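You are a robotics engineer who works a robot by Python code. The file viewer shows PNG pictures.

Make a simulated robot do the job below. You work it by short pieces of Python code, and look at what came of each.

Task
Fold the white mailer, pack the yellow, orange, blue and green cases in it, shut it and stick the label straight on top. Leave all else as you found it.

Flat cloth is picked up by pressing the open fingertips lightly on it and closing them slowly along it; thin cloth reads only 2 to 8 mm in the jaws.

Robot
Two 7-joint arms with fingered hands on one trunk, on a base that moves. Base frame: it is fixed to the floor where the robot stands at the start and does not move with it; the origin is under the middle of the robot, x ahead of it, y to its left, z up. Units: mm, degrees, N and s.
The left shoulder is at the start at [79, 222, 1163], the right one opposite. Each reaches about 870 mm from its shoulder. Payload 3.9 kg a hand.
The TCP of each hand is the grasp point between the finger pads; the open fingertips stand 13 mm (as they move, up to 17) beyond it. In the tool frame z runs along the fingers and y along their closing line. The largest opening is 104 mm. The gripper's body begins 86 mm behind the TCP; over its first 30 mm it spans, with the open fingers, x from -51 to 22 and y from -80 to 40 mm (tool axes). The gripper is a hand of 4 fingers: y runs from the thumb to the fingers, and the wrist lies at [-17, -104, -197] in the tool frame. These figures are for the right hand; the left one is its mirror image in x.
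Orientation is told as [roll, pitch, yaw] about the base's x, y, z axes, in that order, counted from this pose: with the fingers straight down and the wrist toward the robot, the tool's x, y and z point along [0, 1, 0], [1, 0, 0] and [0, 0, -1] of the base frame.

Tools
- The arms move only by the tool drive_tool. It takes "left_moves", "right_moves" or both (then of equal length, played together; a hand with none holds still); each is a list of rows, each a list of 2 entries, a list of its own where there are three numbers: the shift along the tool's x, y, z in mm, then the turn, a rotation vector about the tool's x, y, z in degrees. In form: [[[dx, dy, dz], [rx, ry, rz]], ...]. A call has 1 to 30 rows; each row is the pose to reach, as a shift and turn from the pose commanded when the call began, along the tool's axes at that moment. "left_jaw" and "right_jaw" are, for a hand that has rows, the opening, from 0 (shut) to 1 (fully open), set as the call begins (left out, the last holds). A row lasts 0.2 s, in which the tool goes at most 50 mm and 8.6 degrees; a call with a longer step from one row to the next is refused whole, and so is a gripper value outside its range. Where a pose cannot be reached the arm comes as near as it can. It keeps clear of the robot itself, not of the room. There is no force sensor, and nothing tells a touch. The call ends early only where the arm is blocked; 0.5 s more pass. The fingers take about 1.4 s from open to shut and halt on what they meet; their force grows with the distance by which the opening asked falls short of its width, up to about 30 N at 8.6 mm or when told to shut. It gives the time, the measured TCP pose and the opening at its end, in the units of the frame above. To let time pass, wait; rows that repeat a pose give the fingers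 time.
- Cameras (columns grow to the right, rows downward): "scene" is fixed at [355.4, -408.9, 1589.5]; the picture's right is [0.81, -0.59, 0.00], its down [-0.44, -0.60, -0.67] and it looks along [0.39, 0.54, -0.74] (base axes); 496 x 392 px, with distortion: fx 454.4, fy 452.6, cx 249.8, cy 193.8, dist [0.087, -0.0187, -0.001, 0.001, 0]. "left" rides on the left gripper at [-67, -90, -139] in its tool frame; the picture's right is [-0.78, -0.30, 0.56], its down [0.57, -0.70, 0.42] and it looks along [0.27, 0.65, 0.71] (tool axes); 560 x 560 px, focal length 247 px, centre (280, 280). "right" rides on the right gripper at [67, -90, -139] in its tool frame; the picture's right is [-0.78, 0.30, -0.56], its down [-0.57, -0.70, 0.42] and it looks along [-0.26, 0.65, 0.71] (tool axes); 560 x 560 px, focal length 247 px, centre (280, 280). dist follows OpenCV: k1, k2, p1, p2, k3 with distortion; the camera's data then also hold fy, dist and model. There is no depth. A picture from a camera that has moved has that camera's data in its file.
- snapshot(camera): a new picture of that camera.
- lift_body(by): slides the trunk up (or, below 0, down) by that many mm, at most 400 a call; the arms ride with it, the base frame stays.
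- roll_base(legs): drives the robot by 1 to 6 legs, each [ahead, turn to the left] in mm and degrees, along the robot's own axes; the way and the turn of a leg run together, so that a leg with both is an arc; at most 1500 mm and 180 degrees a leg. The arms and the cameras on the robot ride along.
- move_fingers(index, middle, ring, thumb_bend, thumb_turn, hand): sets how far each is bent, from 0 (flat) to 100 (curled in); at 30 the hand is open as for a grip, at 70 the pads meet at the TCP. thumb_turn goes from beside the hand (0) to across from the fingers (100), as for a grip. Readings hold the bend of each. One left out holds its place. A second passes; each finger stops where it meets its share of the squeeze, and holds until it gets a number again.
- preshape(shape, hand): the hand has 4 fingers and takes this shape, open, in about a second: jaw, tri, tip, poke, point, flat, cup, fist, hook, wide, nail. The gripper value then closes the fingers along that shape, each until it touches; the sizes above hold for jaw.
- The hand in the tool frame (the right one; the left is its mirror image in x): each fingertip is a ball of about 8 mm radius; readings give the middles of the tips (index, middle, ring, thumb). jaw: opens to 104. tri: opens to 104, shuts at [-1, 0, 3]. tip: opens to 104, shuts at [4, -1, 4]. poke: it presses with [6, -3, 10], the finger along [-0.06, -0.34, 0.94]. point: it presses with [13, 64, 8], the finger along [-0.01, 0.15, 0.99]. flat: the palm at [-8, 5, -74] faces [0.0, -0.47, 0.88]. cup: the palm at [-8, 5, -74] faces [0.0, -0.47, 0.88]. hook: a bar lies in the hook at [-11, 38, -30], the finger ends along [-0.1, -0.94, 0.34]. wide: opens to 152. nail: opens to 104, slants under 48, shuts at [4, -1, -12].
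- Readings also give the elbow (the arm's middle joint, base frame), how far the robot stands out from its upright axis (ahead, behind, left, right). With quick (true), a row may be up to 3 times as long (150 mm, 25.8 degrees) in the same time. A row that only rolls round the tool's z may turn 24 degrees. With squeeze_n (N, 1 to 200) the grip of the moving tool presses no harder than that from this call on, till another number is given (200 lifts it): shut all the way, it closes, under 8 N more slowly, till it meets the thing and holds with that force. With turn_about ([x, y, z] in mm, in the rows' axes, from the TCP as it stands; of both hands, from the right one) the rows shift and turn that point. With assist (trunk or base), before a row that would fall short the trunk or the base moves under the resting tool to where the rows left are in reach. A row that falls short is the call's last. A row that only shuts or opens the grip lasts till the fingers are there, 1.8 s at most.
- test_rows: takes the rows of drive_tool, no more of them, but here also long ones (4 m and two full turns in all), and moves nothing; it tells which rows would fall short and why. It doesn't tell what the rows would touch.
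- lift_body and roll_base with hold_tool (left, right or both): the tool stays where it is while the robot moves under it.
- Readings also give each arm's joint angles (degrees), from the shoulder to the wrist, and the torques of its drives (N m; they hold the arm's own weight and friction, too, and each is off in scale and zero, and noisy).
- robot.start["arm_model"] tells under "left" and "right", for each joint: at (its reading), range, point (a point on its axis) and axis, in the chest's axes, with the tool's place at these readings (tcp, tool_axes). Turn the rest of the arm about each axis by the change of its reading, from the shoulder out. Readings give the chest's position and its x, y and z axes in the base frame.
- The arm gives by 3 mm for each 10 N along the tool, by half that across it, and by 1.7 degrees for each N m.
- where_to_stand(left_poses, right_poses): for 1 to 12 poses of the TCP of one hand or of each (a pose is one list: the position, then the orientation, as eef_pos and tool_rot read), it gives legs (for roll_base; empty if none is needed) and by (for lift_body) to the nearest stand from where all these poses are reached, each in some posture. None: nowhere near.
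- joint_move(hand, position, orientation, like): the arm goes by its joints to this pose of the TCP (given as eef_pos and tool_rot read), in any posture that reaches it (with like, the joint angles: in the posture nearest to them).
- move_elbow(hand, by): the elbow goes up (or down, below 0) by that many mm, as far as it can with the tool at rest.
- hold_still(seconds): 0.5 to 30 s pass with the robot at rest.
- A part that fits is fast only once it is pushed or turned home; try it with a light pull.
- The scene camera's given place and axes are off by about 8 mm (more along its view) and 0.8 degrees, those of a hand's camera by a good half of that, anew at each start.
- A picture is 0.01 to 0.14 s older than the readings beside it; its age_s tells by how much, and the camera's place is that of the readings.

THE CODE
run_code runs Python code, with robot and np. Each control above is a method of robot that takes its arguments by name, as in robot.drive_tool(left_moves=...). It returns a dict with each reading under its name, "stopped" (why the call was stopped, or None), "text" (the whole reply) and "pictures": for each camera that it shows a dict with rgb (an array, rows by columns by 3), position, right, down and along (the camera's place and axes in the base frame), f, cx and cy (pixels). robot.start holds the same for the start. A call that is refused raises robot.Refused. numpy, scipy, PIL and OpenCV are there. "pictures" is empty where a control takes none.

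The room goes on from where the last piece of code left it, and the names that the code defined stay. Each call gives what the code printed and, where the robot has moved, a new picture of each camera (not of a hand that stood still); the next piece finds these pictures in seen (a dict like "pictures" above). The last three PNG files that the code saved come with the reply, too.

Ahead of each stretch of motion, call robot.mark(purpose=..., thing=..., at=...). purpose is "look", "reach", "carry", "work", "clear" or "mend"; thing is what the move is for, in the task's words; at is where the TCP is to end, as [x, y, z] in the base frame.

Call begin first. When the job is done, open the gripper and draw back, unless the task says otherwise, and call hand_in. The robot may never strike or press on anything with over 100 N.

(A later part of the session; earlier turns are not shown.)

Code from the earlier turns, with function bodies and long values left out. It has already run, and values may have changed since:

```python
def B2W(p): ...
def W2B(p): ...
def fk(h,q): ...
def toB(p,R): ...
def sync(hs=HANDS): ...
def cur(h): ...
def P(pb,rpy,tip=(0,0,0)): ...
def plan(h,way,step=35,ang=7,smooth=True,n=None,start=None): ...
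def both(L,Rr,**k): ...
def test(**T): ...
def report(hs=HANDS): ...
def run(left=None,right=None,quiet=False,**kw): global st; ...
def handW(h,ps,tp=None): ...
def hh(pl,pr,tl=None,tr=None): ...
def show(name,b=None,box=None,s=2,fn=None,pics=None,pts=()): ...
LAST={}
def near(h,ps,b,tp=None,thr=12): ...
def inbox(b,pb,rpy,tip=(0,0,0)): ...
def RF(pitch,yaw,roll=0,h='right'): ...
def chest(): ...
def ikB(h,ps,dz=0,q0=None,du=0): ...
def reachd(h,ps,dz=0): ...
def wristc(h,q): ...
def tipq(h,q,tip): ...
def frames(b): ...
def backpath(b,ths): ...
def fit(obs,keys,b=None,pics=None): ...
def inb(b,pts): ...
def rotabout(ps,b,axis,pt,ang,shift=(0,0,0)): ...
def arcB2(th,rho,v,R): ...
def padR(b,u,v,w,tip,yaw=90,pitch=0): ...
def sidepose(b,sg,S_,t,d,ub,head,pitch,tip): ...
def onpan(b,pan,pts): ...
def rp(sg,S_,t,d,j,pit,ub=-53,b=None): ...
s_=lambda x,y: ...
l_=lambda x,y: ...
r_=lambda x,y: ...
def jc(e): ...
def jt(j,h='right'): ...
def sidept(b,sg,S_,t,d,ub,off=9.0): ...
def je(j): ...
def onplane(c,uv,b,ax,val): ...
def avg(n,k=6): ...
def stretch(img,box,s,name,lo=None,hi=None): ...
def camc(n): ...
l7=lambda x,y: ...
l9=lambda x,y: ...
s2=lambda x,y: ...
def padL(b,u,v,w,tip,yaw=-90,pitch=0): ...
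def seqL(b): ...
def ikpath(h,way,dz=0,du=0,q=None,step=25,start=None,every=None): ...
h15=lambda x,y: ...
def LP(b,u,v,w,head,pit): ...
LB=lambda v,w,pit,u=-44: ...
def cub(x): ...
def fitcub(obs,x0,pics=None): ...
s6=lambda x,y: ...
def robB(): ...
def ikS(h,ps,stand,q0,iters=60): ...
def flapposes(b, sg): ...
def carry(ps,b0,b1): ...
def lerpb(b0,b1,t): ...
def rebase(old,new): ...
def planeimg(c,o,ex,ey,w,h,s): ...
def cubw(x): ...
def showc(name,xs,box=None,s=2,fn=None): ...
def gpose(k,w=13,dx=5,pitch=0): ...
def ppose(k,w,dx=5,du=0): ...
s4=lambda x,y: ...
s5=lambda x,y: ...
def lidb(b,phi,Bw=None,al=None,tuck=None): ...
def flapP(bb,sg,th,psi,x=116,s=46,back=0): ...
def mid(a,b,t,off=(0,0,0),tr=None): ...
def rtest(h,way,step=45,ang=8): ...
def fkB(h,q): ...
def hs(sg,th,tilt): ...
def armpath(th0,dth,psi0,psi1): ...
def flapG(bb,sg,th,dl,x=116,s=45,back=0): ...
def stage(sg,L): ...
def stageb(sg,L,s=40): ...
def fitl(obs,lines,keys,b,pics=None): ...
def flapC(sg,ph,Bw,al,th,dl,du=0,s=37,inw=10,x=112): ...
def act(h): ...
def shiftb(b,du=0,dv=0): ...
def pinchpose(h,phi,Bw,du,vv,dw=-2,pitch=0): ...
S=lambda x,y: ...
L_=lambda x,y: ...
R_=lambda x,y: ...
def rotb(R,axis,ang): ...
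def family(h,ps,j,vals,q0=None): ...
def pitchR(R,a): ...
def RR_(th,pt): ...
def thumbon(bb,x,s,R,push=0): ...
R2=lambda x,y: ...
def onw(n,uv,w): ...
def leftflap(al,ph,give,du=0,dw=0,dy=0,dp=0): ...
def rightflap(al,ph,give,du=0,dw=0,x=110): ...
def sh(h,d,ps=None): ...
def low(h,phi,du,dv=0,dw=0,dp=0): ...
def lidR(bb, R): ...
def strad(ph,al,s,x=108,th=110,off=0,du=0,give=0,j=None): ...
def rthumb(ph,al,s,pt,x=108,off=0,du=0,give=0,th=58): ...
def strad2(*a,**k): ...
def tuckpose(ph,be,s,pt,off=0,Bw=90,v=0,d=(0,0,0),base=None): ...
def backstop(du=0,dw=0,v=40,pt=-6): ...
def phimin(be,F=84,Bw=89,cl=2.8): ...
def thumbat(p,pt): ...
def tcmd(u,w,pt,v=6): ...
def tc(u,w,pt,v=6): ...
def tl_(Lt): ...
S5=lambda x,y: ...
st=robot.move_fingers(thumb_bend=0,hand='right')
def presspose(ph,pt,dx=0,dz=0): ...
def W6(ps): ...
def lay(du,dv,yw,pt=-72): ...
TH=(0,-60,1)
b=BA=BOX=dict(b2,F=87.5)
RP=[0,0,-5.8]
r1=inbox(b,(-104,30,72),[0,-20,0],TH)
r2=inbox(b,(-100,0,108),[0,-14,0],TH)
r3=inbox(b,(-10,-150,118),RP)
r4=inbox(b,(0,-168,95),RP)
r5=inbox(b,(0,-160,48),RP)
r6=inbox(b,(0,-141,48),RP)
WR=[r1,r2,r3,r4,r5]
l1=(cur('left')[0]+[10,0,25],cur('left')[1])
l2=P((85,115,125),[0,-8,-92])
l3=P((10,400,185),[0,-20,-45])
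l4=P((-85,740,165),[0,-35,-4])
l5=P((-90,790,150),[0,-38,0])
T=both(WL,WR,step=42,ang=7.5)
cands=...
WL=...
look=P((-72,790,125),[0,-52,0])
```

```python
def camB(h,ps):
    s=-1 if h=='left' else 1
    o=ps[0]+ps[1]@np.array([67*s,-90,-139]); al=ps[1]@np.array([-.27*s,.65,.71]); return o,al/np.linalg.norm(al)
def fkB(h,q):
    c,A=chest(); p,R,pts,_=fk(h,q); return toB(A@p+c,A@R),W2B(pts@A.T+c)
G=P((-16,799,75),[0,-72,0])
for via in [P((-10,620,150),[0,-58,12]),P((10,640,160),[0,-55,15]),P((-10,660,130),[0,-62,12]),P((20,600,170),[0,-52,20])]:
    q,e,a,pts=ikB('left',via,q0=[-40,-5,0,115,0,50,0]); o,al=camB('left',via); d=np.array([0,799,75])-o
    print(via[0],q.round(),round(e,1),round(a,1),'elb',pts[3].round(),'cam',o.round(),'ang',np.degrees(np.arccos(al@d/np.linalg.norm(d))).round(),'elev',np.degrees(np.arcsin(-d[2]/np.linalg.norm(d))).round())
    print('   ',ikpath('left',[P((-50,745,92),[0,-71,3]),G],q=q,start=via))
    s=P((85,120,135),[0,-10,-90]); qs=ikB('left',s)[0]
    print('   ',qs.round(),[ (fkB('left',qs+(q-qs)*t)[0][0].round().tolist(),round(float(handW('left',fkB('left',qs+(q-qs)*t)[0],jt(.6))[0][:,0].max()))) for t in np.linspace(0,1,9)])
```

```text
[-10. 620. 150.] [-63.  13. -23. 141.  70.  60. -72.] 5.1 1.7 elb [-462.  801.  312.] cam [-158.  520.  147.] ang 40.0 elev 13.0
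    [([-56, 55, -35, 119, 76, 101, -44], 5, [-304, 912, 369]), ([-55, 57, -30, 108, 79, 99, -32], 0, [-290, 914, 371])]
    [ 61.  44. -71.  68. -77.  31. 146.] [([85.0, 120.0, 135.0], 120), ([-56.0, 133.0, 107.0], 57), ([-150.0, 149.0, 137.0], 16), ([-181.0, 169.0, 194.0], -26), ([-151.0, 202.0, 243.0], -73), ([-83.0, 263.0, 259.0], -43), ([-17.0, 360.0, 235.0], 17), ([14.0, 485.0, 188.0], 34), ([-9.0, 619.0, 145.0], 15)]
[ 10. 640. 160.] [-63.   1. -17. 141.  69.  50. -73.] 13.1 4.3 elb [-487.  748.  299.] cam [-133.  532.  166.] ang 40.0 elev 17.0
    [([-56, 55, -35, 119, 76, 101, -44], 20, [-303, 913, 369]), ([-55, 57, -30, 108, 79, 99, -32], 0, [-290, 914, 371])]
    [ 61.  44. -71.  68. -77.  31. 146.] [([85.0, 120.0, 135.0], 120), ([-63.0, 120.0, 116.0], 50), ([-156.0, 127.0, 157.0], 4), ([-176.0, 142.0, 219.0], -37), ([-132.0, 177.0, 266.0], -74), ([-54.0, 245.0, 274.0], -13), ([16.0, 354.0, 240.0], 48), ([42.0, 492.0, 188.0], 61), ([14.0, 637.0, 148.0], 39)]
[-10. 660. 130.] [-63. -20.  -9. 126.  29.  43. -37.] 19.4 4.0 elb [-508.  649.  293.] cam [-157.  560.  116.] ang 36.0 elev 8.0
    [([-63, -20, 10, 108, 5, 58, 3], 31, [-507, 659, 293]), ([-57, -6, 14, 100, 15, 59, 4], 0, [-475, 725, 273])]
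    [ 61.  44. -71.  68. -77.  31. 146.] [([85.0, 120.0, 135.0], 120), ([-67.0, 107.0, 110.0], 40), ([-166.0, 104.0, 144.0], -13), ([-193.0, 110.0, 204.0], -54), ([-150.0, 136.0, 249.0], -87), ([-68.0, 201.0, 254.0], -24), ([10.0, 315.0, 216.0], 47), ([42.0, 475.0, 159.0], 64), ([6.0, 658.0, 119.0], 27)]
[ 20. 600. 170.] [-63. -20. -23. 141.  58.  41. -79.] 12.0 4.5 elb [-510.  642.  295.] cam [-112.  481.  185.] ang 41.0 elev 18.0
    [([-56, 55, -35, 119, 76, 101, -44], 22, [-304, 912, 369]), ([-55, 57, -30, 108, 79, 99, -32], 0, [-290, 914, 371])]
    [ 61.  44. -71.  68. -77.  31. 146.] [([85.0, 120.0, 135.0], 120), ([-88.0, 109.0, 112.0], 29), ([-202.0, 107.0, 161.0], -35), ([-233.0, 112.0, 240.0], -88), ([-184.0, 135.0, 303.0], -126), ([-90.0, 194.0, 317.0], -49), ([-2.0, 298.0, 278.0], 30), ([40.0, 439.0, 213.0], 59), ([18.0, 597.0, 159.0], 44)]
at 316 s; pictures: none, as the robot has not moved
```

```python
print(st['trunk travel left (down, up)'],st['stands out'],W2B(np.array(st['chest position'])))
bb=dict(b,du=35,dv=272,dyaw=-20)
for dz in (70,100,130):
    s=(cur('left')[0]+[8,0,dz],cur('left')[1])
    way=[P((60,330,175),[0,-48,-50]),P((0,600,165),[0,-52,-10]),P((-60,770,135),[0,-52,0]),P((-55,799,85),[0,-72,0]),G,P((-40,790,120),[0,-72,0]),P((-50,550,140),[0,-72,-10]),inbox(bb,(-44,-17,130),[0,-72,0]),inbox(bb,(-44,-17,100),[0,-72,0]),inbox(bb,(-130,-17,100),[0,-72,0])]
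    print(dz)
    for o in ikpath('left',way,dz=dz,start=s): print('   ',o)
    sr=(r1[0]+[0,0,dz],r1[1])
    print('  R',ikpath('right',[r4,r5,inbox(bb,(0,-141,48),RP),inbox(bb,(20,-17,90),[0,-10,60])],dz=dz,start=sr))
```

```text
[-764.0, 176.0] [740.0, 241.0, 358.0, 470.0] [-451.   496.4  458.4]
70
    ([5, 65, -56, 108, -79, -43, 134], 0, [-78, 810, 387])
    ([-36, 70, -47, 118, -81, -86, 139], 0, [-192, 902, 439])
    ([-50, 75, -51, 105, -79, -101, 162], 0, [-215, 920, 483])
    ([-38, 54, -53, 74, -87, -112, 169], 13, [-254, 888, 384])
    ([-49, 49, -25, 69, -103, -98, 169], 105, [-299, 896, 400])
    ([-47, 55, -39, 81, -95, -105, 169], 66, [-275, 902, 410])
    ([-33, 43, -46, 96, -110, -93, 140], 0, [-269, 854, 337])
    ([1, 17, -55, 72, -106, -82, 127], 0, [-204, 668, 246])
    ([3, 15, -57, 64, -105, -84, 132], 0, [-204, 651, 244])
    ([-6, 14, -60, 69, -111, -90, 129], 0, [-245, 679, 242])
  R [([40, 49, -59, 80, 47, -37, 27], 0, [-486, 17, 393]), ([39, 44, -61, 73, 44, -33, 27], 0, [-472, 33, 371]), ([29, 25, -61, 87, 6, -57, 60], 0, [-453, 110, 299]), ([58, 29, -81, 82, 81, -25, -21], 0, [-359, 62, 403])]
100
    ([4, 61, -55, 102, -86, -41, 138], 0, [-90, 804, 397])
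    ([-34, 65, -48, 111, -84, -84, 141], 0, [-203, 896, 446])
    ([-48, 68, -50, 98, -82, -97, 163], 0, [-234, 917, 487])
    ([-34, 51, -56, 67, -85, -112, 169], 23, [-253, 873, 392])
    ([-54, 51, -46, 69, -90, -105, 169], 230, [-317, 904, 452])
    ([-45, 48, -36, 75, -99, -112, 169], 84, [-292, 889, 416])
    ([-31, 39, -46, 88, -111, -94, 143], 1, [-272, 839, 351])
    ([3, 15, -56, 64, -106, -84, 132], 0, [-205, 652, 274])
    ([5, 12, -57, 54, -105, -87, 137], 0, [-206, 631, 273])
    ([-4, 11, -60, 59, -111, -92, 134], 0, [-247, 660, 269])
  R [([40, 46, -61, 75, 47, -34, 27], 0, [-477, 25, 412]), ([39, 40, -63, 66, 45, -29, 26], 0, [-460, 43, 391]), ([27, 22, -61, 81, 3, -53, 60], 0, [-451, 126, 319]), ([59, 26, -85, 77, 87, -22, -26], 0, [-349, 73, 430])]
130
    ([4, 57, -55, 96, -91, -41, 143], 0, [-97, 794, 411])
    ([-32, 61, -49, 104, -86, -83, 143], 0, [-211, 888, 454])
    ([-46, 62, -49, 91, -85, -95, 164], 0, [-250, 910, 492])
    ([-41, 46, -42, 59, -95, -112, 169], 129, [-288, 876, 426])
    ([-28, 50, -59, 58, -80, -112, 169], 233, [-235, 859, 405])
    ([-32, 52, -58, 68, -83, -112, 169], 272, [-240, 873, 422])
    ([-28, 36, -46, 80, -111, -95, 147], 12, [-274, 822, 366])
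    ([5, 11, -57, 54, -106, -86, 137], 0, [-207, 631, 303])
    ([8, 7, -58, 42, -105, -89, 144], 0, [-209, 604, 303])
    ([-1, 7, -61, 48, -110, -95, 140], 0, [-249, 635, 298])
  R [([40, 43, -64, 69, 47, -30, 26], 0, [-465, 33, 433]), ([40, 36, -65, 58, 46, -24, 24], 0, [-444, 54, 412]), ([26, 19, -60, 74, 0, -48, 60], 0, [-447, 142, 341]), ([59, 22, -88, 70, 96, -19, -35], 0, [-339, 87, 453])]
at 316 s; pictures: none, as the robot has not moved
```

```python
for dz in (70,100):
    s=(cur('left')[0]+[8,0,dz],cur('left')[1])
    way=[P((90,200,180),[0,-15,-55]),P((70,340,180),[0,-42,-20]),P((0,600,160),[0,-55,-3]),P((-50,770,130),[0,-55,0]),P((-55,799,85),[0,-72,0]),G,P((-40,790,120),[0,-72,0]),P((-50,550,140),[0,-72,-10]),inbox(bb,(-44,-17,130),[0,-72,0]),inbox(bb,(-44,-17,100),[0,-72,0]),inbox(bb,(-130,-17,100),[0,-72,0])]
    print(dz)
    for o in ikpath('left',way,dz=dz,start=s): print('   ',o)
```

```text
70
    ([67, 59, -101, 106, 1, -38, 101], 0, [39, 643, 500])
    ([16, 54, -70, 114, -47, -81, 111], 0, [-63, 753, 351])
    ([-39, 59, -42, 114, -85, -87, 134], 0, [-235, 895, 401])
    ([-50, 71, -47, 101, -82, -100, 162], 0, [-228, 919, 470])
    ([-38, 54, -53, 74, -87, -112, 169], 13, [-254, 888, 384])
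    ([-32, 58, -58, 71, -80, -112, 169], 34, [-224, 885, 385])
    ([-47, 55, -39, 81, -95, -105, 169], 67, [-275, 902, 410])
    ([-33, 43, -46, 96, -110, -93, 140], 0, [-269, 854, 337])
    ([1, 17, -55, 72, -106, -82, 127], 0, [-204, 668, 246])
    ([3, 15, -57, 64, -105, -84, 132], 0, [-204, 651, 244])
    ([-6, 14, -60, 69, -111, -90, 129], 0, [-245, 679, 242])
100
    ([61, 57, -98, 101, -3, -37, 101], 0, [34, 642, 502])
    ([13, 51, -69, 108, -51, -78, 113], 0, [-79, 751, 364])
    ([-36, 55, -43, 108, -87, -85, 137], 0, [-242, 886, 412])
    ([-48, 65, -46, 95, -85, -97, 163], 0, [-246, 914, 474])
    ([-34, 51, -56, 67, -85, -112, 169], 36, [-253, 873, 392])
    ([-45, 47, -33, 65, -99, -112, 169], 142, [-296, 887, 412])
    ([-45, 48, -36, 75, -99, -112, 169], 84, [-292, 889, 416])
    ([-31, 39, -46, 88, -111, -94, 143], 1, [-272, 839, 351])
    ([3, 15, -56, 64, -106, -84, 132], 0, [-205, 652, 274])
    ([5, 12, -57, 54, -105, -87, 137], 0, [-206, 631, 273])
    ([-4, 11, -60, 59, -111, -92, 134], 0, [-247, 660, 269])
at 316 s; pictures: none, as the robot has not moved
```

```python
dz=100
def fkz(h,q,dz=0):
    (p,R),pts=fkB(h,q); return (p+[0,0,dz],R),pts+[0,0,dz]
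qs=np.array(ikB('left',(cur('left')[0]+[8,0,0],cur('left')[1]))[0]); print(qs.round())
for V in [P((30,420,160),[0,-66,-25]),P((0,600,160),[0,-58,-3]),P((-45,770,135),[0,-55,0])]:
  for q0 in ([-30,5,-15,95,20,55,-10],[-25,25,-40,95,60,70,-40]):
    q,e,a,pts=ikB('left',V,dz=dz,q0=q0)
    print(V[0],q.round(),round(e,1),round(a,1),'elb',pts[3].round())
    Ps=[fkz('left',qs+(q-qs)*t,dz) for t in np.linspace(0,1,9)]
    print('    ',[ps[0].round().astype(int).tolist() for ps,_ in Ps])
    print('     minw',[round(float((lambda a,r,l:(a[:,2]-r).min())(*handW('left',ps,jt(.6))))) for ps,_ in Ps],'hh',[hh(ps,r5,jt(.6),jt(1.))[0] for ps,_ in Ps][:5])
    print('    ',ikpath('left',[P((-55,799,85),[0,-72,0]),G],dz=dz,q=q,start=V))
```

```text
[ 58.  27. -67.  44. -71.  38. 124.]
[ 30. 420. 160.] [-40.  -1. -20. 107.  22.  38. -31.] 0.0 0.0 elb [-411.  707.  317.]
     [[87, 93, 162], [-22, 83, 141], [-97, 79, 154], [-130, 83, 183], [-122, 101, 211], [-84, 140, 224], [-34, 206, 216], [9, 301, 191], [30, 420, 160]]
     minw [148, 118, 121, 143, 135, 110, 92, 84, 85] hh [np.float64(152.2), np.float64(66.9), np.float64(14.9), np.float64(13.8), np.float64(54.2)]
     [([-49, 31, -24, 83, 60, 92, -20], 0, [-363, 850, 385]), ([-45, 29, -20, 79, 59, 87, -18], 0, [-353, 838, 367])]
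[ 30. 420. 160.] [-29.  29. -35. 114.  66.  55. -58.] 0.0 0.0 elb [-292.  804.  324.]
     [[87, 93, 162], [2, 100, 151], [-54, 110, 166], [-77, 127, 194], [-68, 154, 219], [-38, 197, 231], [0, 258, 224], [27, 334, 197], [30, 420, 160]]
     minw [148, 128, 133, 152, 125, 92, 73, 71, 85] hh [np.float64(152.2), np.float64(93.1), np.float64(59.2), np.float64(73.8), np.float64(119.5)]
     [([-49, 31, -25, 83, 61, 92, -20], 0, [-361, 852, 386]), ([-45, 29, -20, 79, 59, 87, -18], 0, [-352, 839, 368])]
[  0. 600. 160.] [-60.  -7. -13. 121.  34.  38. -36.] 0.0 0.0 elb [-490.  713.  384.]
     [[87, 93, 162], [-44, 85, 138], [-125, 85, 160], [-147, 97, 199], [-118, 131, 226], [-63, 199, 227], [-10, 305, 204], [15, 444, 174], [0, 600, 160]]
     minw [148, 114, 125, 147, 117, 98, 91, 97, 117] hh [np.float64(152.2), np.float64(50.9), np.float64(9.9), np.float64(30.2), np.float64(92.2)]
     [([-49, 31, -24, 83, 60, 92, -20], 0, [-364, 850, 385]), ([-45, 28, -20, 79, 59, 87, -18], 0, [-353, 838, 367])]
[  0. 600. 160.] [-50.  36. -28. 126.  79.  68. -60.] 0.0 0.0 elb [-348.  868.  401.]
     [[87, 93, 162], [-9, 114, 144], [-67, 139, 163], [-83, 172, 196], [-61, 220, 224], [-21, 291, 233], [15, 384, 219], [26, 492, 191], [0, 600, 160]]
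     minw [148, 121, 128, 136, 93, 68, 64, 82, 117] hh [np.float64(152.2), np.float64(93.4), np.float64(79.4), np.float64(115.5), np.float64(187.4)]
     [([-48, 34, -28, 83, 63, 94, -21], 0, [-352, 857, 388]), ([-45, 30, -22, 80, 61, 88, -19], 0, [-346, 843, 370])]
[-45. 770. 135.] [-63. -16.  13. 107.   3.  43.  10.] 0.0 0.0 elb [-505.  683.  393.]
     [[87, 93, 162], [-34, 81, 140], [-100, 82, 158], [-104, 101, 184], [-63, 153, 192], [-8, 252, 171], [27, 399, 136], [16, 580, 113], [-45, 770, 135]]
     minw [148, 117, 126, 145, 105, 72, 56, 65, 93] hh [np.float64(152.2), np.float64(60.3), np.float64(14.6), np.float64(40.7), np.float64(115.6)]
     [([-48, -3, 13, 76, 16, 75, 3], 0, [-438, 726, 341]), ([-43, 0, 13, 73, 19, 73, 2], 0, [-412, 733, 326])]
[-45. 770. 135.] [-56.  62. -35. 117.  90.  91. -37.] 0.1 0.0 elb [-272.  920.  489.]
     [[87, 93, 162], [13, 149, 129], [-34, 203, 132], [-49, 260, 151], [-35, 329, 171], [-8, 416, 178], [13, 523, 169], [5, 645, 150], [-45, 770, 135]]
     minw [148, 108, 100, 107, 58, 32, 33, 60, 94] hh [np.float64(152.2), np.float64(134.7), np.float64(153.8), np.float64(204.7), np.float64(286.7)]
     [([-46, 38, -33, 84, 69, 98, -23], 0, [-332, 865, 391]), ([-44, 33, -25, 80, 64, 90, -20], 0, [-336, 849, 372])]
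at 316 s; pictures: none, as the robot has not moved
```

```python
l1=(cur('left')[0]+[12,0,22],cur('left')[1]); l2=P((90,112,128),[0,-8,-93]); l3=P((75,320,140),[0,-22,-75])
WL=[l1,l2,l3]
T=both(WL,WR,step=30,ang=7); print(len(T['left']),ikpath('left',WL))
print([hh(a,c,jt(1.0),jt(1.0))[0] for a,c in zip(T['left'],T['right'])])
print([near('left',ps,b,jt(1.0),thr=8) for ps in T['left']],[near('right',ps,b,jt(1.0),thr=8) for ps in T['right']])
robot.mark(purpose='reach',thing='right wall of the white mailer',at=B2W(r5[0]).tolist())
run(**T)
for n in ('scene','right'): avg(n,3)
show('scene',b,(110,160,330,380),4); show('right',b,None,2)
```

```text
11 [([60, 30, -68, 47, -71, 39, 127], 0, [0, 524, 350]), ([63, 41, -73, 62, -71, 34, 139], 0, [24, 564, 383]), ([30, 83, -66, 113, -36, -4, 107], 0, [-21, 796, 423])]
[np.float64(67.6), np.float64(68.3), np.float64(63.7), np.float64(74.1), np.float64(112.6), np.float64(161.5), np.float64(214.4), np.float64(261.5), np.float64(279.9), np.float64(291.1), np.float64(296.1)]
[{}, {}, {}, {}, {}, {}, {}, {}, {}, {}, {}] [{}, {}, {}, {}, {}, {}, {}, {}, {}, {}, {}]
left tcp [ 77.2 319.9 140.4] rpy [  0.2 -21.7 -74.9] err [ 2.2 -0.1  0.4] [ 0.3 -0.1  0.1] w 100.0 q [ 28.  82. -57. 108. -81.   5. 154.] elb [-19. 796. 419.]
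    tips [[79.6, 262.7, 159.4], [102.6, 267.7, 158.6], [125.4, 275.4, 161.6], [62.7, 373.0, 117.2]] bend [30.0, 30.0, 30.0, 18.0, 97.0]
right tcp [-57.  -82.4  46.2] rpy [  0.2   0.1 -17.7] err [-1.5  0.4 -1.8] [0.2 0.  0.2] w 94.8 q [ 37.  49. -53.  85.  46. -42.  26.] elb [-496.   20.  316.]
    tips [[1.4, -88.3, 43.1], [-3.4, -111.3, 42.1], [-11.5, -133.8, 45.2], [-114.1, -63.5, 45.8]] bend [31.0, 30.0, 30.0, 36.0, 98.0]
at 319 s; pictures: scene, right, left, scene.png, right.png
```

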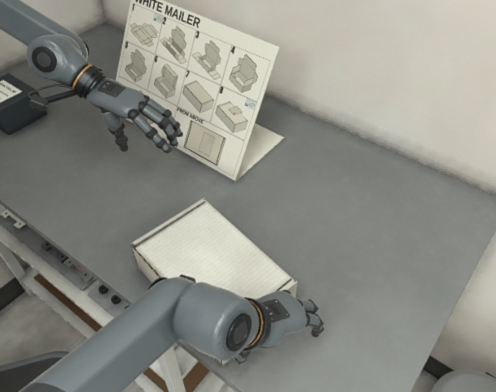

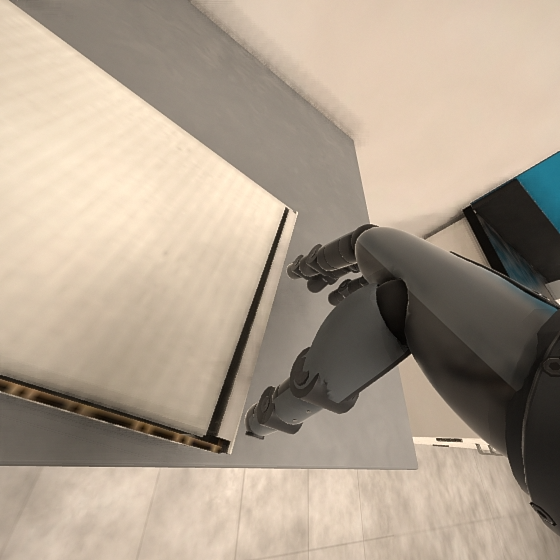

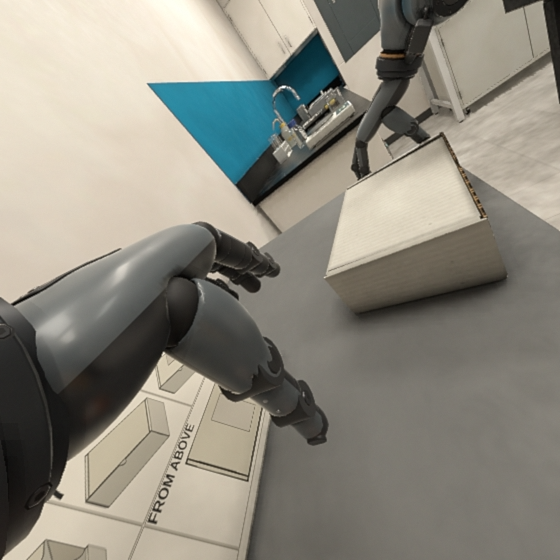

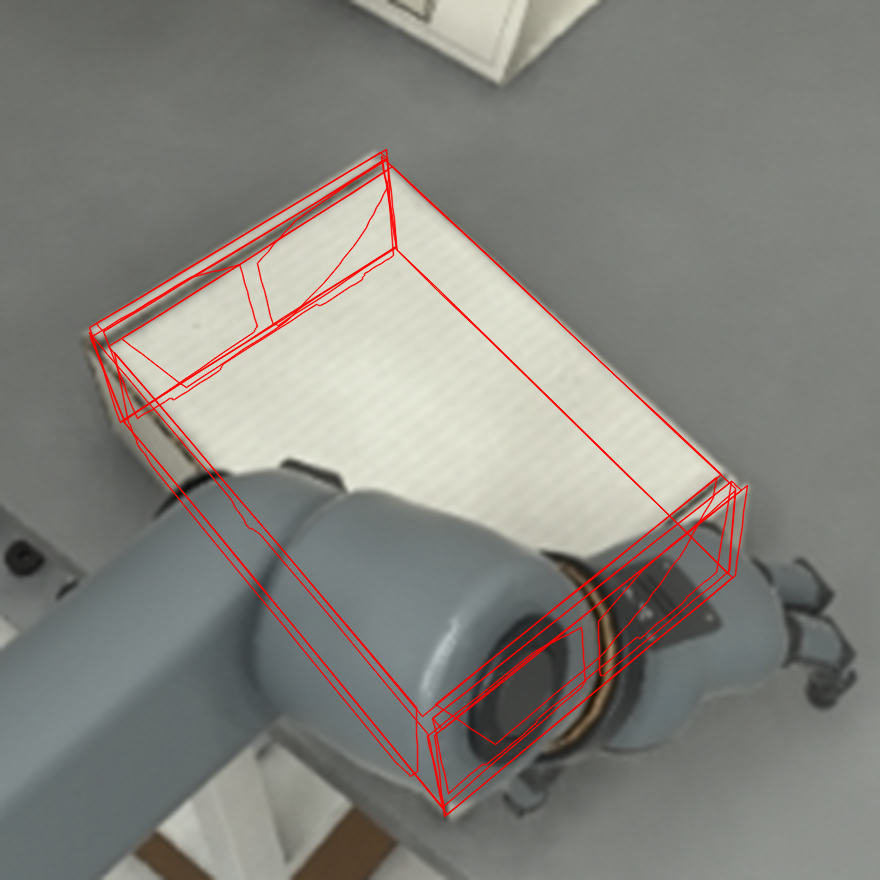

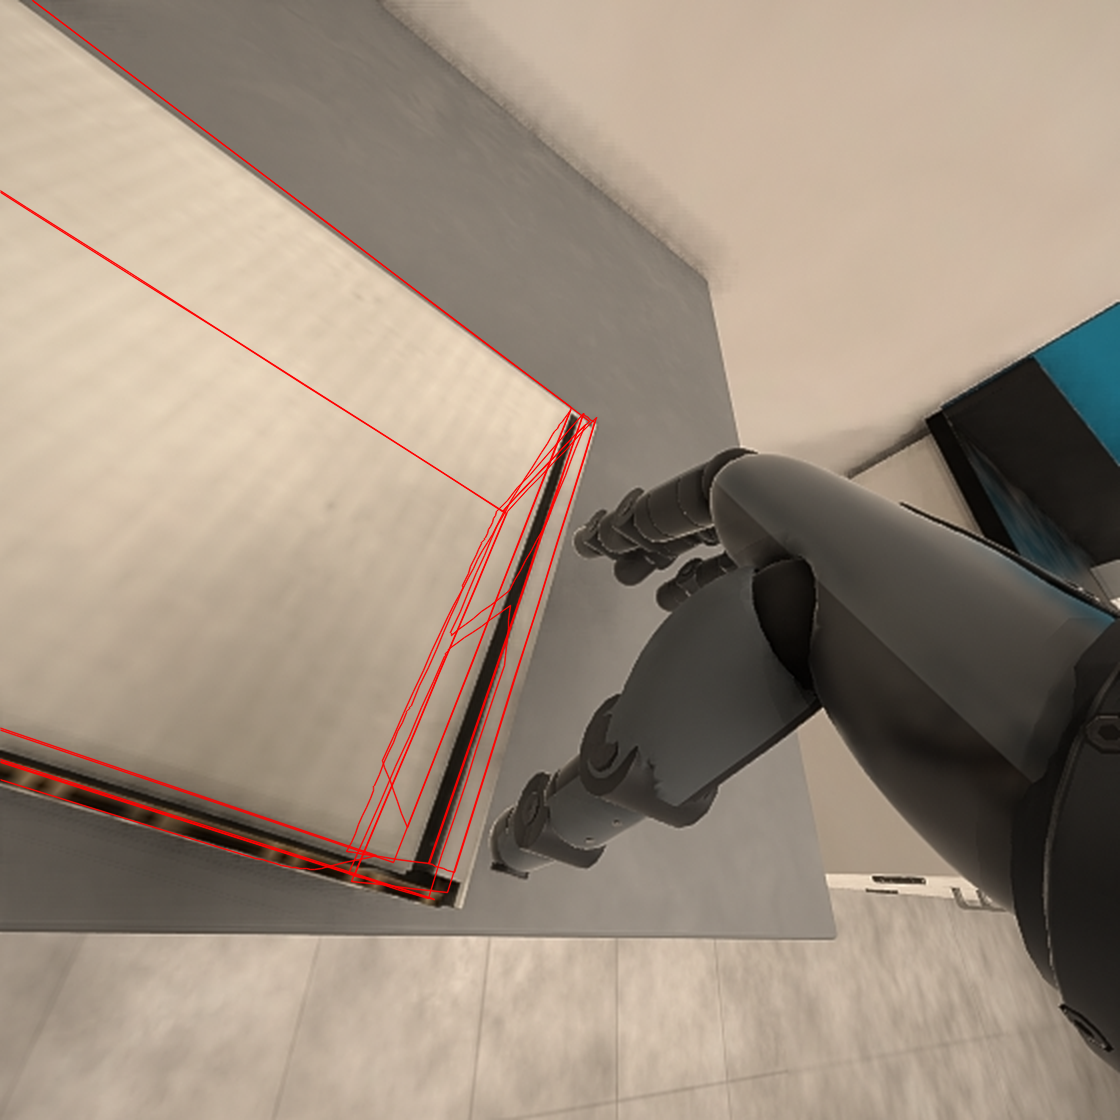

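```python
way=[r6]; du,dv,yw=b['du'],b['dv'],b['dyaw']; N=8
for i in range(N):
    yw+=(-20-b['dyaw'])/N; du-=206/N*np.sin(np.radians(yw)); dv+=206/N*np.cos(np.radians(yw))
    bb=dict(b,du=du,dv=dv,dyaw=yw); way.append(inbox(bb,(0,-141,48),RP))
print(du,dv,yw,hh(cur('left'),way[-1],jt(1.),jt(1.)),near('left',cur('left'),bb,jt(1.),thr=40))
back=inbox(bb,(0,-160,50),RP)
T=plan('right',[r6],step=10)+plan('right',way[1:],step=20,start=r6)+plan('right',[back],step=20,start=way[-1])
robot.mark(purpose='work',thing='white mailer',at=B2W(way[-1][0]).tolist())
run(right=T)
for n in ('scene','right','left'): avg(n,3)
show('scene',bb,(110,110,330,330),4); show('right',bb,None,2); show('left',bb,None,2)
```

```text
36.83149034312686 270.9134653177674 -20.000000000000007 (np.float64(116.1), 'idx', 'cam') {'thumb-lid': 34, 'thumb-SL': 36, 'thumb-rL': 34, 'thumb-iL': 34, 'thumb-dL': 35}
right tcp [-18.8 120.5  49. ] rpy [  0.1   0.2 -25.7] err [-0.9 -0.  -1. ] [0.2 0.1 0.1] w 95.7 q [ 32.  32. -59.  98.  13. -65.  58.] elb [-458.   75.  256.]
    tips [[39.8, 104.8, 46.1], [30.3, 84.5, 44.8], [19.1, 63.3, 47.9], [-72.7, 147.2, 48.7]] bend [30.0, 30.0, 30.0, 36.0, 98.0]
at 323 s; pictures: scene, right, scene.png, right.png, left.png
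```

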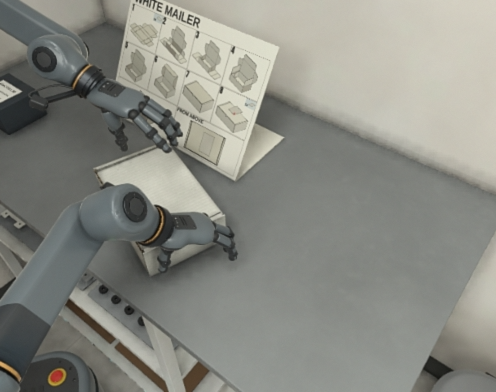

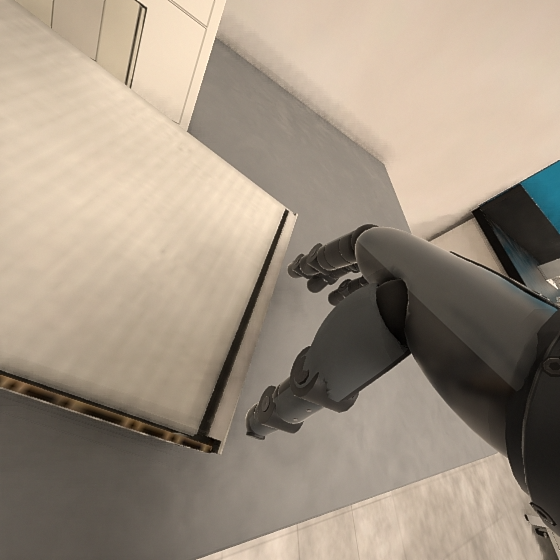

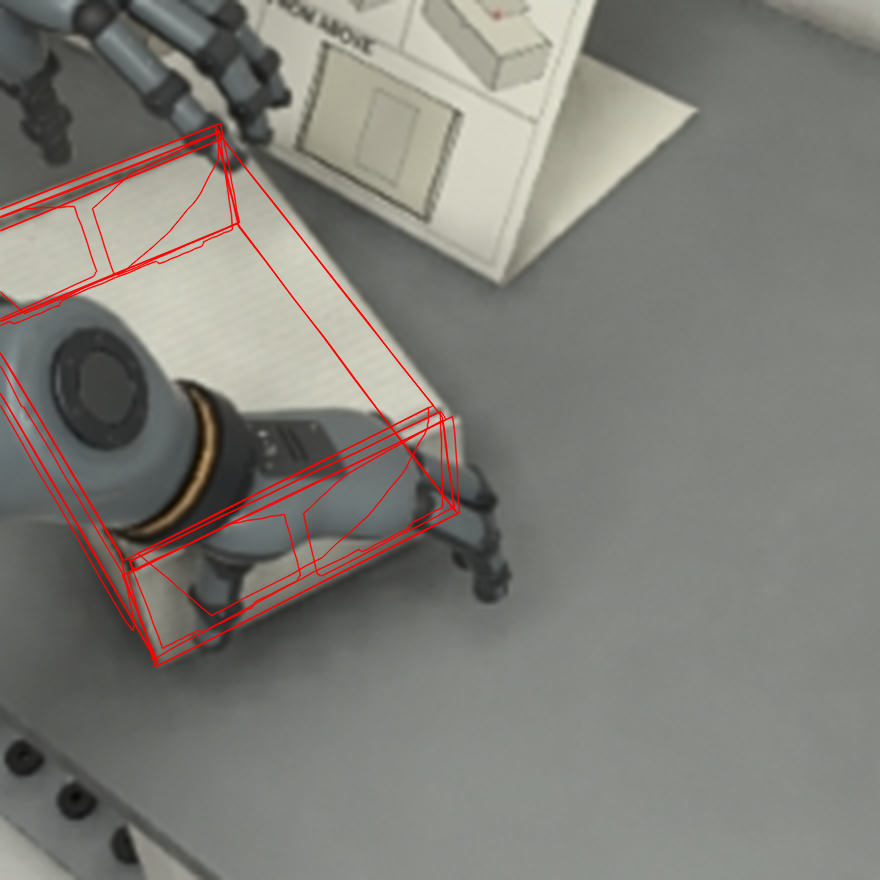

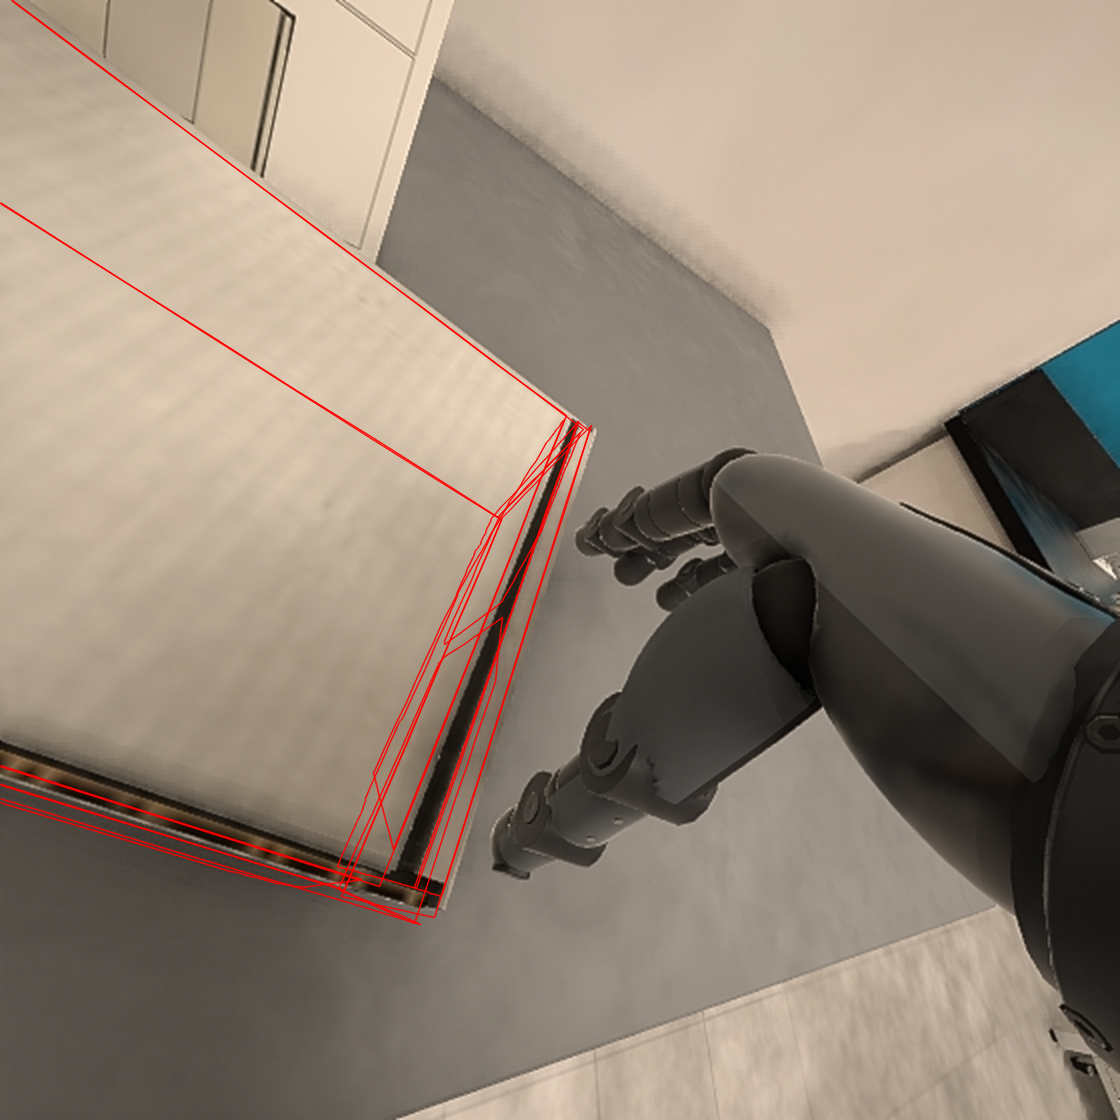

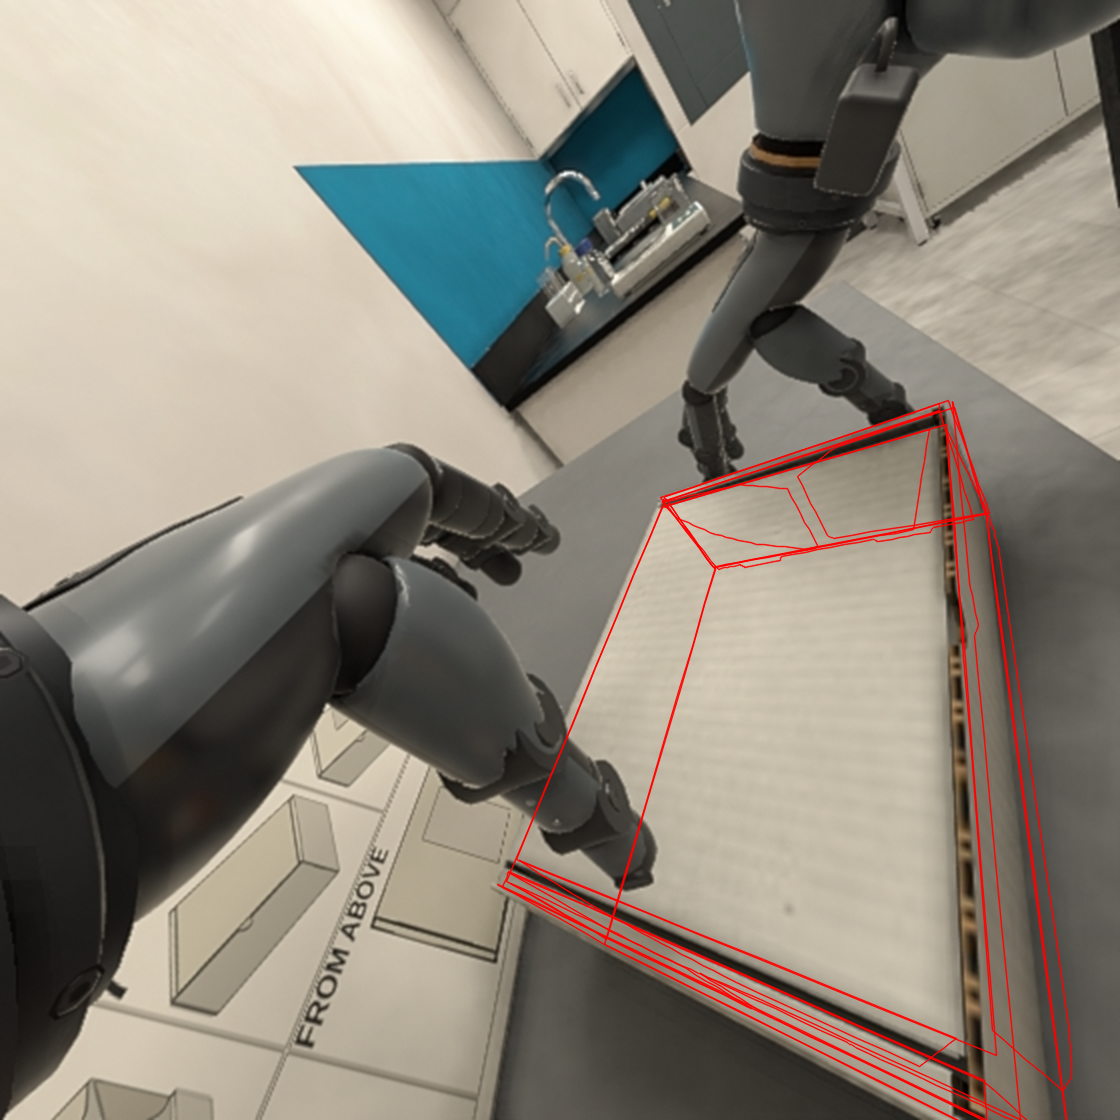

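```python
b=BA=BOX=shiftb(bb,2.5,-1); G0=frames(b)['base']
qs=np.array(st['left_joint angles'],float); dz=100
for V in [P((-45,770,135),[0,-55,0]),P((-50,785,125),[0,-58,0])]:
  for q0 in ([-55,-5,10,100,10,50,10],[-50,30,-20,105,60,75,-20]):
    q,e,a,pts=ikB('left',V,dz=dz,q0=q0)
    print(V[0],q.round(),round(e,1),round(a,1),'elb',pts[3].round())
    Ps=[fkz('left',qs+(q-qs)*t,dz) for t in np.linspace(0,1,11)]
    print('    ',[ps[0].round().astype(int).tolist() for ps,_ in Ps])
    H=[handW('left',ps,jt(1.)) for ps,_ in Ps]
    print('     minw',[round(float((a[:,2]-r).min())) for a,r,l in H],'maxu',[round(float((a[:,0]+r).max())) for a,r,l in H])
    print('     elb',[p[3].round().astype(int).tolist() for _,p in Ps])
    print('    ',ikpath('left',[P((-55,799,85),[0,-72,0]),G],dz=dz,q=q,start=V))
```

```text
[-45. 770. 135.] [-63. -15.  13. 107.   3.  43.   9.] 0.0 0.0 elb [-504.  684.  394.]
     [[78, 321, 241], [25, 293, 226], [-14, 274, 226], [-34, 265, 234], [-33, 270, 242], [-14, 294, 244], [14, 341, 234], [39, 415, 212], [46, 516, 180], [21, 638, 150], [-45, 770, 135]]
     minw [210, 193, 189, 191, 194, 191, 178, 151, 122, 92, 77] maxu [134, 82, 61, 51, 41, 54, 81, 106, 108, 74, 1]
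     elb [[-21, 795, 520], [-35, 791, 466], [-64, 790, 415], [-107, 791, 371], [-161, 791, 338], [-223, 789, 317], [-289, 782, 310], [-353, 769, 317], [-413, 748, 335], [-465, 720, 362], [-504, 684, 394]]
     [([-48, -3, 13, 76, 16, 75, 3], 0, [-438, 726, 342]), ([-43, 0, 13, 73, 19, 73, 2], 0, [-411, 733, 327])]
[-45. 770. 135.] [-50.  67. -43. 118.  94.  97. -37.] 0.0 0.0 elb [-240.  918.  489.]
     [[78, 321, 241], [23, 352, 199], [-36, 376, 183], [-85, 392, 189], [-112, 403, 208], [-112, 414, 230], [-87, 436, 242], [-49, 478, 236], [-15, 550, 209], [-8, 650, 169], [-45, 770, 135]]
     minw [210, 177, 161, 161, 169, 180, 145, 115, 99, 97, 77] maxu [134, 92, 93, 91, 79, 53, 12, 21, 50, 46, 1]
     elb [[-21, 795, 520], [-34, 807, 503], [-50, 819, 488], [-68, 833, 476], [-88, 847, 467], [-111, 861, 461], [-135, 874, 459], [-161, 887, 460], [-187, 899, 466], [-214, 909, 475], [-240, 918, 489]]
     [([-46, 38, -33, 84, 69, 98, -23], 0, [-330, 865, 391]), ([-44, 33, -25, 80, 64, 90, -20], 0, [-335, 848, 373])]
[-50. 785. 125.] [-62. -10.  12. 101.  10.  49.   6.] 0.0 0.0 elb [-496.  707.  390.]
     [[78, 321, 241], [30, 298, 224], [-6, 282, 219], [-26, 275, 223], [-26, 281, 229], [-10, 305, 229], [15, 352, 219], [38, 426, 197], [44, 527, 167], [18, 651, 139], [-50, 785, 125]]
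     minw [210, 192, 184, 182, 181, 177, 163, 132, 102, 79, 66] maxu [134, 87, 70, 63, 55, 58, 82, 105, 106, 70, -7]
     elb [[-21, 795, 520], [-34, 792, 468], [-62, 792, 419], [-103, 794, 377], [-154, 795, 344], [-213, 795, 323], [-277, 791, 315], [-340, 780, 319], [-400, 763, 335], [-453, 739, 360], [-496, 707, 390]]
     [([-48, -3, 12, 76, 17, 75, 3], 0, [-438, 727, 342]), ([-43, 0, 13, 73, 19, 73, 2], 0, [-411, 734, 327])]
[-50. 785. 125.] [-52.  61. -40. 111.  89.  96. -34.] 0.0 0.0 elb [-266.  915.  475.]
     [[78, 321, 241], [25, 351, 197], [-31, 374, 177], [-78, 391, 179], [-105, 402, 195], [-106, 415, 213], [-84, 438, 223], [-49, 484, 216], [-18, 558, 191], [-12, 662, 155], [-50, 785, 125]]
     minw [210, 174, 156, 151, 156, 164, 132, 99, 81, 77, 66] maxu [134, 93, 95, 93, 81, 55, 13, 21, 47, 40, -7]
     elb [[-21, 795, 520], [-34, 806, 500], [-51, 818, 483], [-70, 831, 467], [-93, 845, 456], [-118, 859, 448], [-146, 873, 444], [-175, 886, 445], [-205, 898, 450], [-236, 908, 460], [-266, 915, 475]]
     [([-46, 37, -32, 83, 68, 97, -23], 0, [-334, 863, 390]), ([-44, 33, -24, 79, 64, 90, -20], 0, [-337, 847, 372])]
at 323 s; pictures: none, as the robot has not moved
```

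```python
V=P((-45,775,135),[0,-55,0])
rz=(cur('right')[0]+[0,0,100],cur('right')[1])
for q0 in ([-55,-5,10,100,10,50,10],[-60,10,-5,110,40,55,-10],[-58,25,-15,112,55,65,-20],[-58,40,-25,112,70,75,-30]):
    q,e,a,pts=ikB('left',V,dz=dz,q0=q0)
    Ps=[fkz('left',qs+(q-qs)*t,dz) for t in np.linspace(0,1,11)]
    print(q.round(),round(e,1),pts[3].round(),[hh(ps,rz,jt(1.),jt(1.)) for ps,_ in Ps][:7])
for yb in (45,60,80):
    rw=inbox(b,(10,-160,150),[0,0,yb]); rp=inbox(b,(25,-17,85),[0,0,yb])
    print(yb,ikpath('right',[rw,rp],dz=100,start=rz),hh(inbox(b,(-44,-17,103),[0,-72,0]),rp,jt(0.),jt(0.1)))
```

```text
[-63. -14.  13. 106.   4.  43.   9.] 0.0 [-504.  688.  394.] [(np.float64(131.1), 'idx', 'cam'), (np.float64(76.8), 'idx', 'cam'), (np.float64(39.1), 'idx', 'cam'), (np.float64(20.7), 'idx', 'cam'), (np.float64(23.8), 'idx', 'cam'), (np.float64(53.8), 'idx', 'cam'), (np.float64(112.8), 'idx', 'cam')]
[-63. -14.  13. 106.   4.  43.   9.] 0.0 [-504.  688.  394.] [(np.float64(131.1), 'idx', 'cam'), (np.float64(76.8), 'idx', 'cam'), (np.float64(39.1), 'idx', 'cam'), (np.float64(20.7), 'idx', 'cam'), (np.float64(23.8), 'idx', 'cam'), (np.float64(53.8), 'idx', 'cam'), (np.float64(112.8), 'idx', 'cam')]
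[-50.  68. -43. 117.  94.  97. -36.] 0.0 [-239.  918.  491.] [(np.float64(131.1), 'idx', 'cam'), (np.float64(109.7), 'idx', 'cam'), (np.float64(105.1), 'idx', 'cam'), (np.float64(111.7), 'idx', 'cam'), (np.float64(114.5), 'mid', 'cam'), (np.float64(119.4), 'ring', 'cam'), (np.float64(154.6), 'mid', 'cam')]
[-52.  66. -41. 117.  93.  95. -36.] 0.0 [-248.  919.  491.] [(np.float64(131.1), 'idx', 'cam'), (np.float64(109.3), 'idx', 'cam'), (np.float64(104.2), 'idx', 'cam'), (np.float64(110.3), 'idx', 'cam'), (np.float64(113.1), 'mid', 'cam'), (np.float64(118.8), 'ring', 'cam'), (np.float64(153.9), 'mid', 'cam')]
45 [([48, 43, -67, 92, 67, -42, -7], 0, [-435, 24, 430]), ([48, 18, -72, 74, 50, -39, 4], 0, [-360, 109, 379])] (np.float64(25.2), 'idx', 'thumb')
60 [([52, 40, -65, 86, 85, -47, -33], 0, [-416, 26, 439]), ([52, 17, -71, 69, 71, -41, -24], 0, [-342, 110, 395])] (np.float64(32.6), 'idx', 'thumb')
80 [([54, 34, -60, 73, 96, -61, -62], 0, [-384, 44, 437]), ([55, 9, -64, 54, 87, -54, -59], 0, [-312, 139, 404])] (np.float64(42.7), 'idx', 'thumb')
at 323 s; pictures: none, as the robot has not moved
```

```python
robot.mark(purpose='clear',thing='white mailer',at=B2W(cur('right')[0]+[0,0,100]).tolist())
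st=robot.lift_body(by=100); sync(); print(st['stopped'],W2B(np.array(st['chest position'])))
rw=inbox(b,(20,-150,135),[0,0,70])
robot.mark(purpose='reach',thing='label place on the lid',at=B2W(rw[0]).tolist())
run(right=plan('right',[rw],step=30,ang=8),right_jaw=0.12)
qs=np.array(st['left_joint angles'],float)
q,e,a,pts=ikB('left',V,q0=[-55,-5,10,100,10,50,10])
Ps=[fkz('left',qs+(q-qs)*t,0) for t in np.linspace(0,1,11)]
print(qs.round(),q.round(),round(e,1),[hh(ps,cur('right'),jt(1.),jt(.12))[0] for ps,_ in Ps][:7],[ps[0].round().astype(int).tolist() for ps,_ in Ps])
```

```text
None [-451.2  495.8  558.7]
right tcp [  6.  120.3 136.1] rpy [-0.3 -0.2 49.9] err [-0.3 -1.   1.1] [-0.  -0.4 -0.1] w 11.8 q [ 55.  34. -66.  75.  94. -51. -50.] elb [-386.   40.  435.]
    tips [[9.3, 135.3, 131.8], [23.9, 123.8, 132.0], [38.1, 111.4, 136.8], [-3.2, 108.6, 132.6]] bend [66.0, 65.0, 65.0, 65.0, 100.0]
[ 27.  82. -56. 108. -81.   6. 154.] [-63. -14.  13. 106.   5.  43.   9.] 0.0 [np.float64(119.0), np.float64(76.0), np.float64(62.2), np.float64(65.7), np.float64(82.1), np.float64(113.2), np.float64(162.7)] [[77, 319, 241], [26, 293, 227], [-11, 275, 226], [-30, 267, 233], [-28, 274, 241], [-10, 299, 242], [17, 347, 231], [41, 421, 209], [47, 522, 178], [21, 644, 149], [-45, 775, 135]]
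at 328 s; pictures: scene, right, left
```

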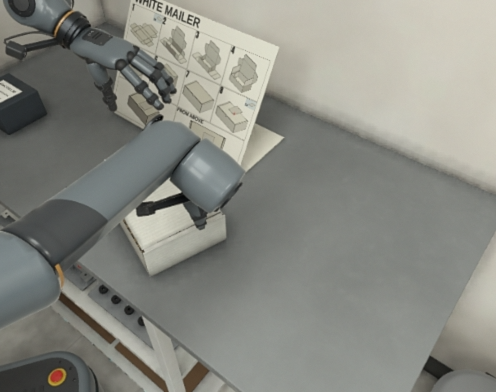

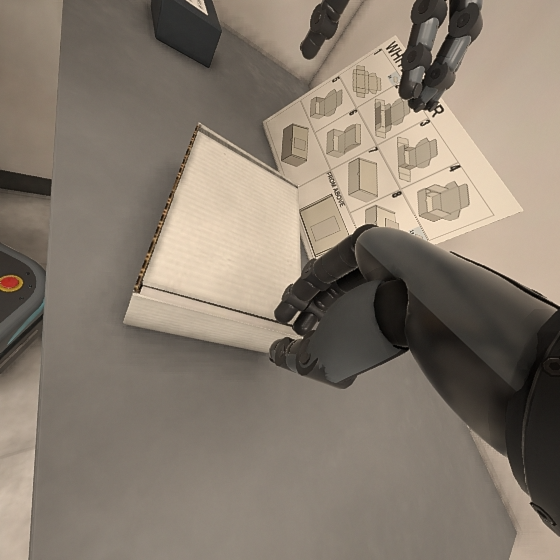

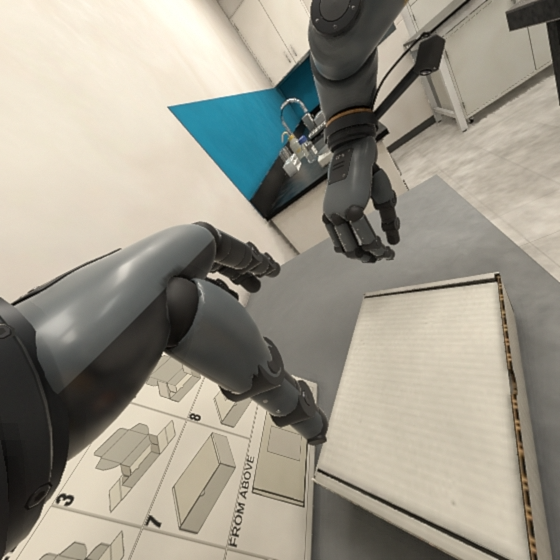

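```python
for n in ('scene','right','left'): avg(n,6)
PBOX={n:LAST[n] for n in LAST}
show('right',None,(100,100,340,370),4); show('left',None,(290,250,560,560),3.5); show('scene',None,(80,130,250,290),6)
```

```text
at 328 s; pictures: right.png, left.png, scene.png
```

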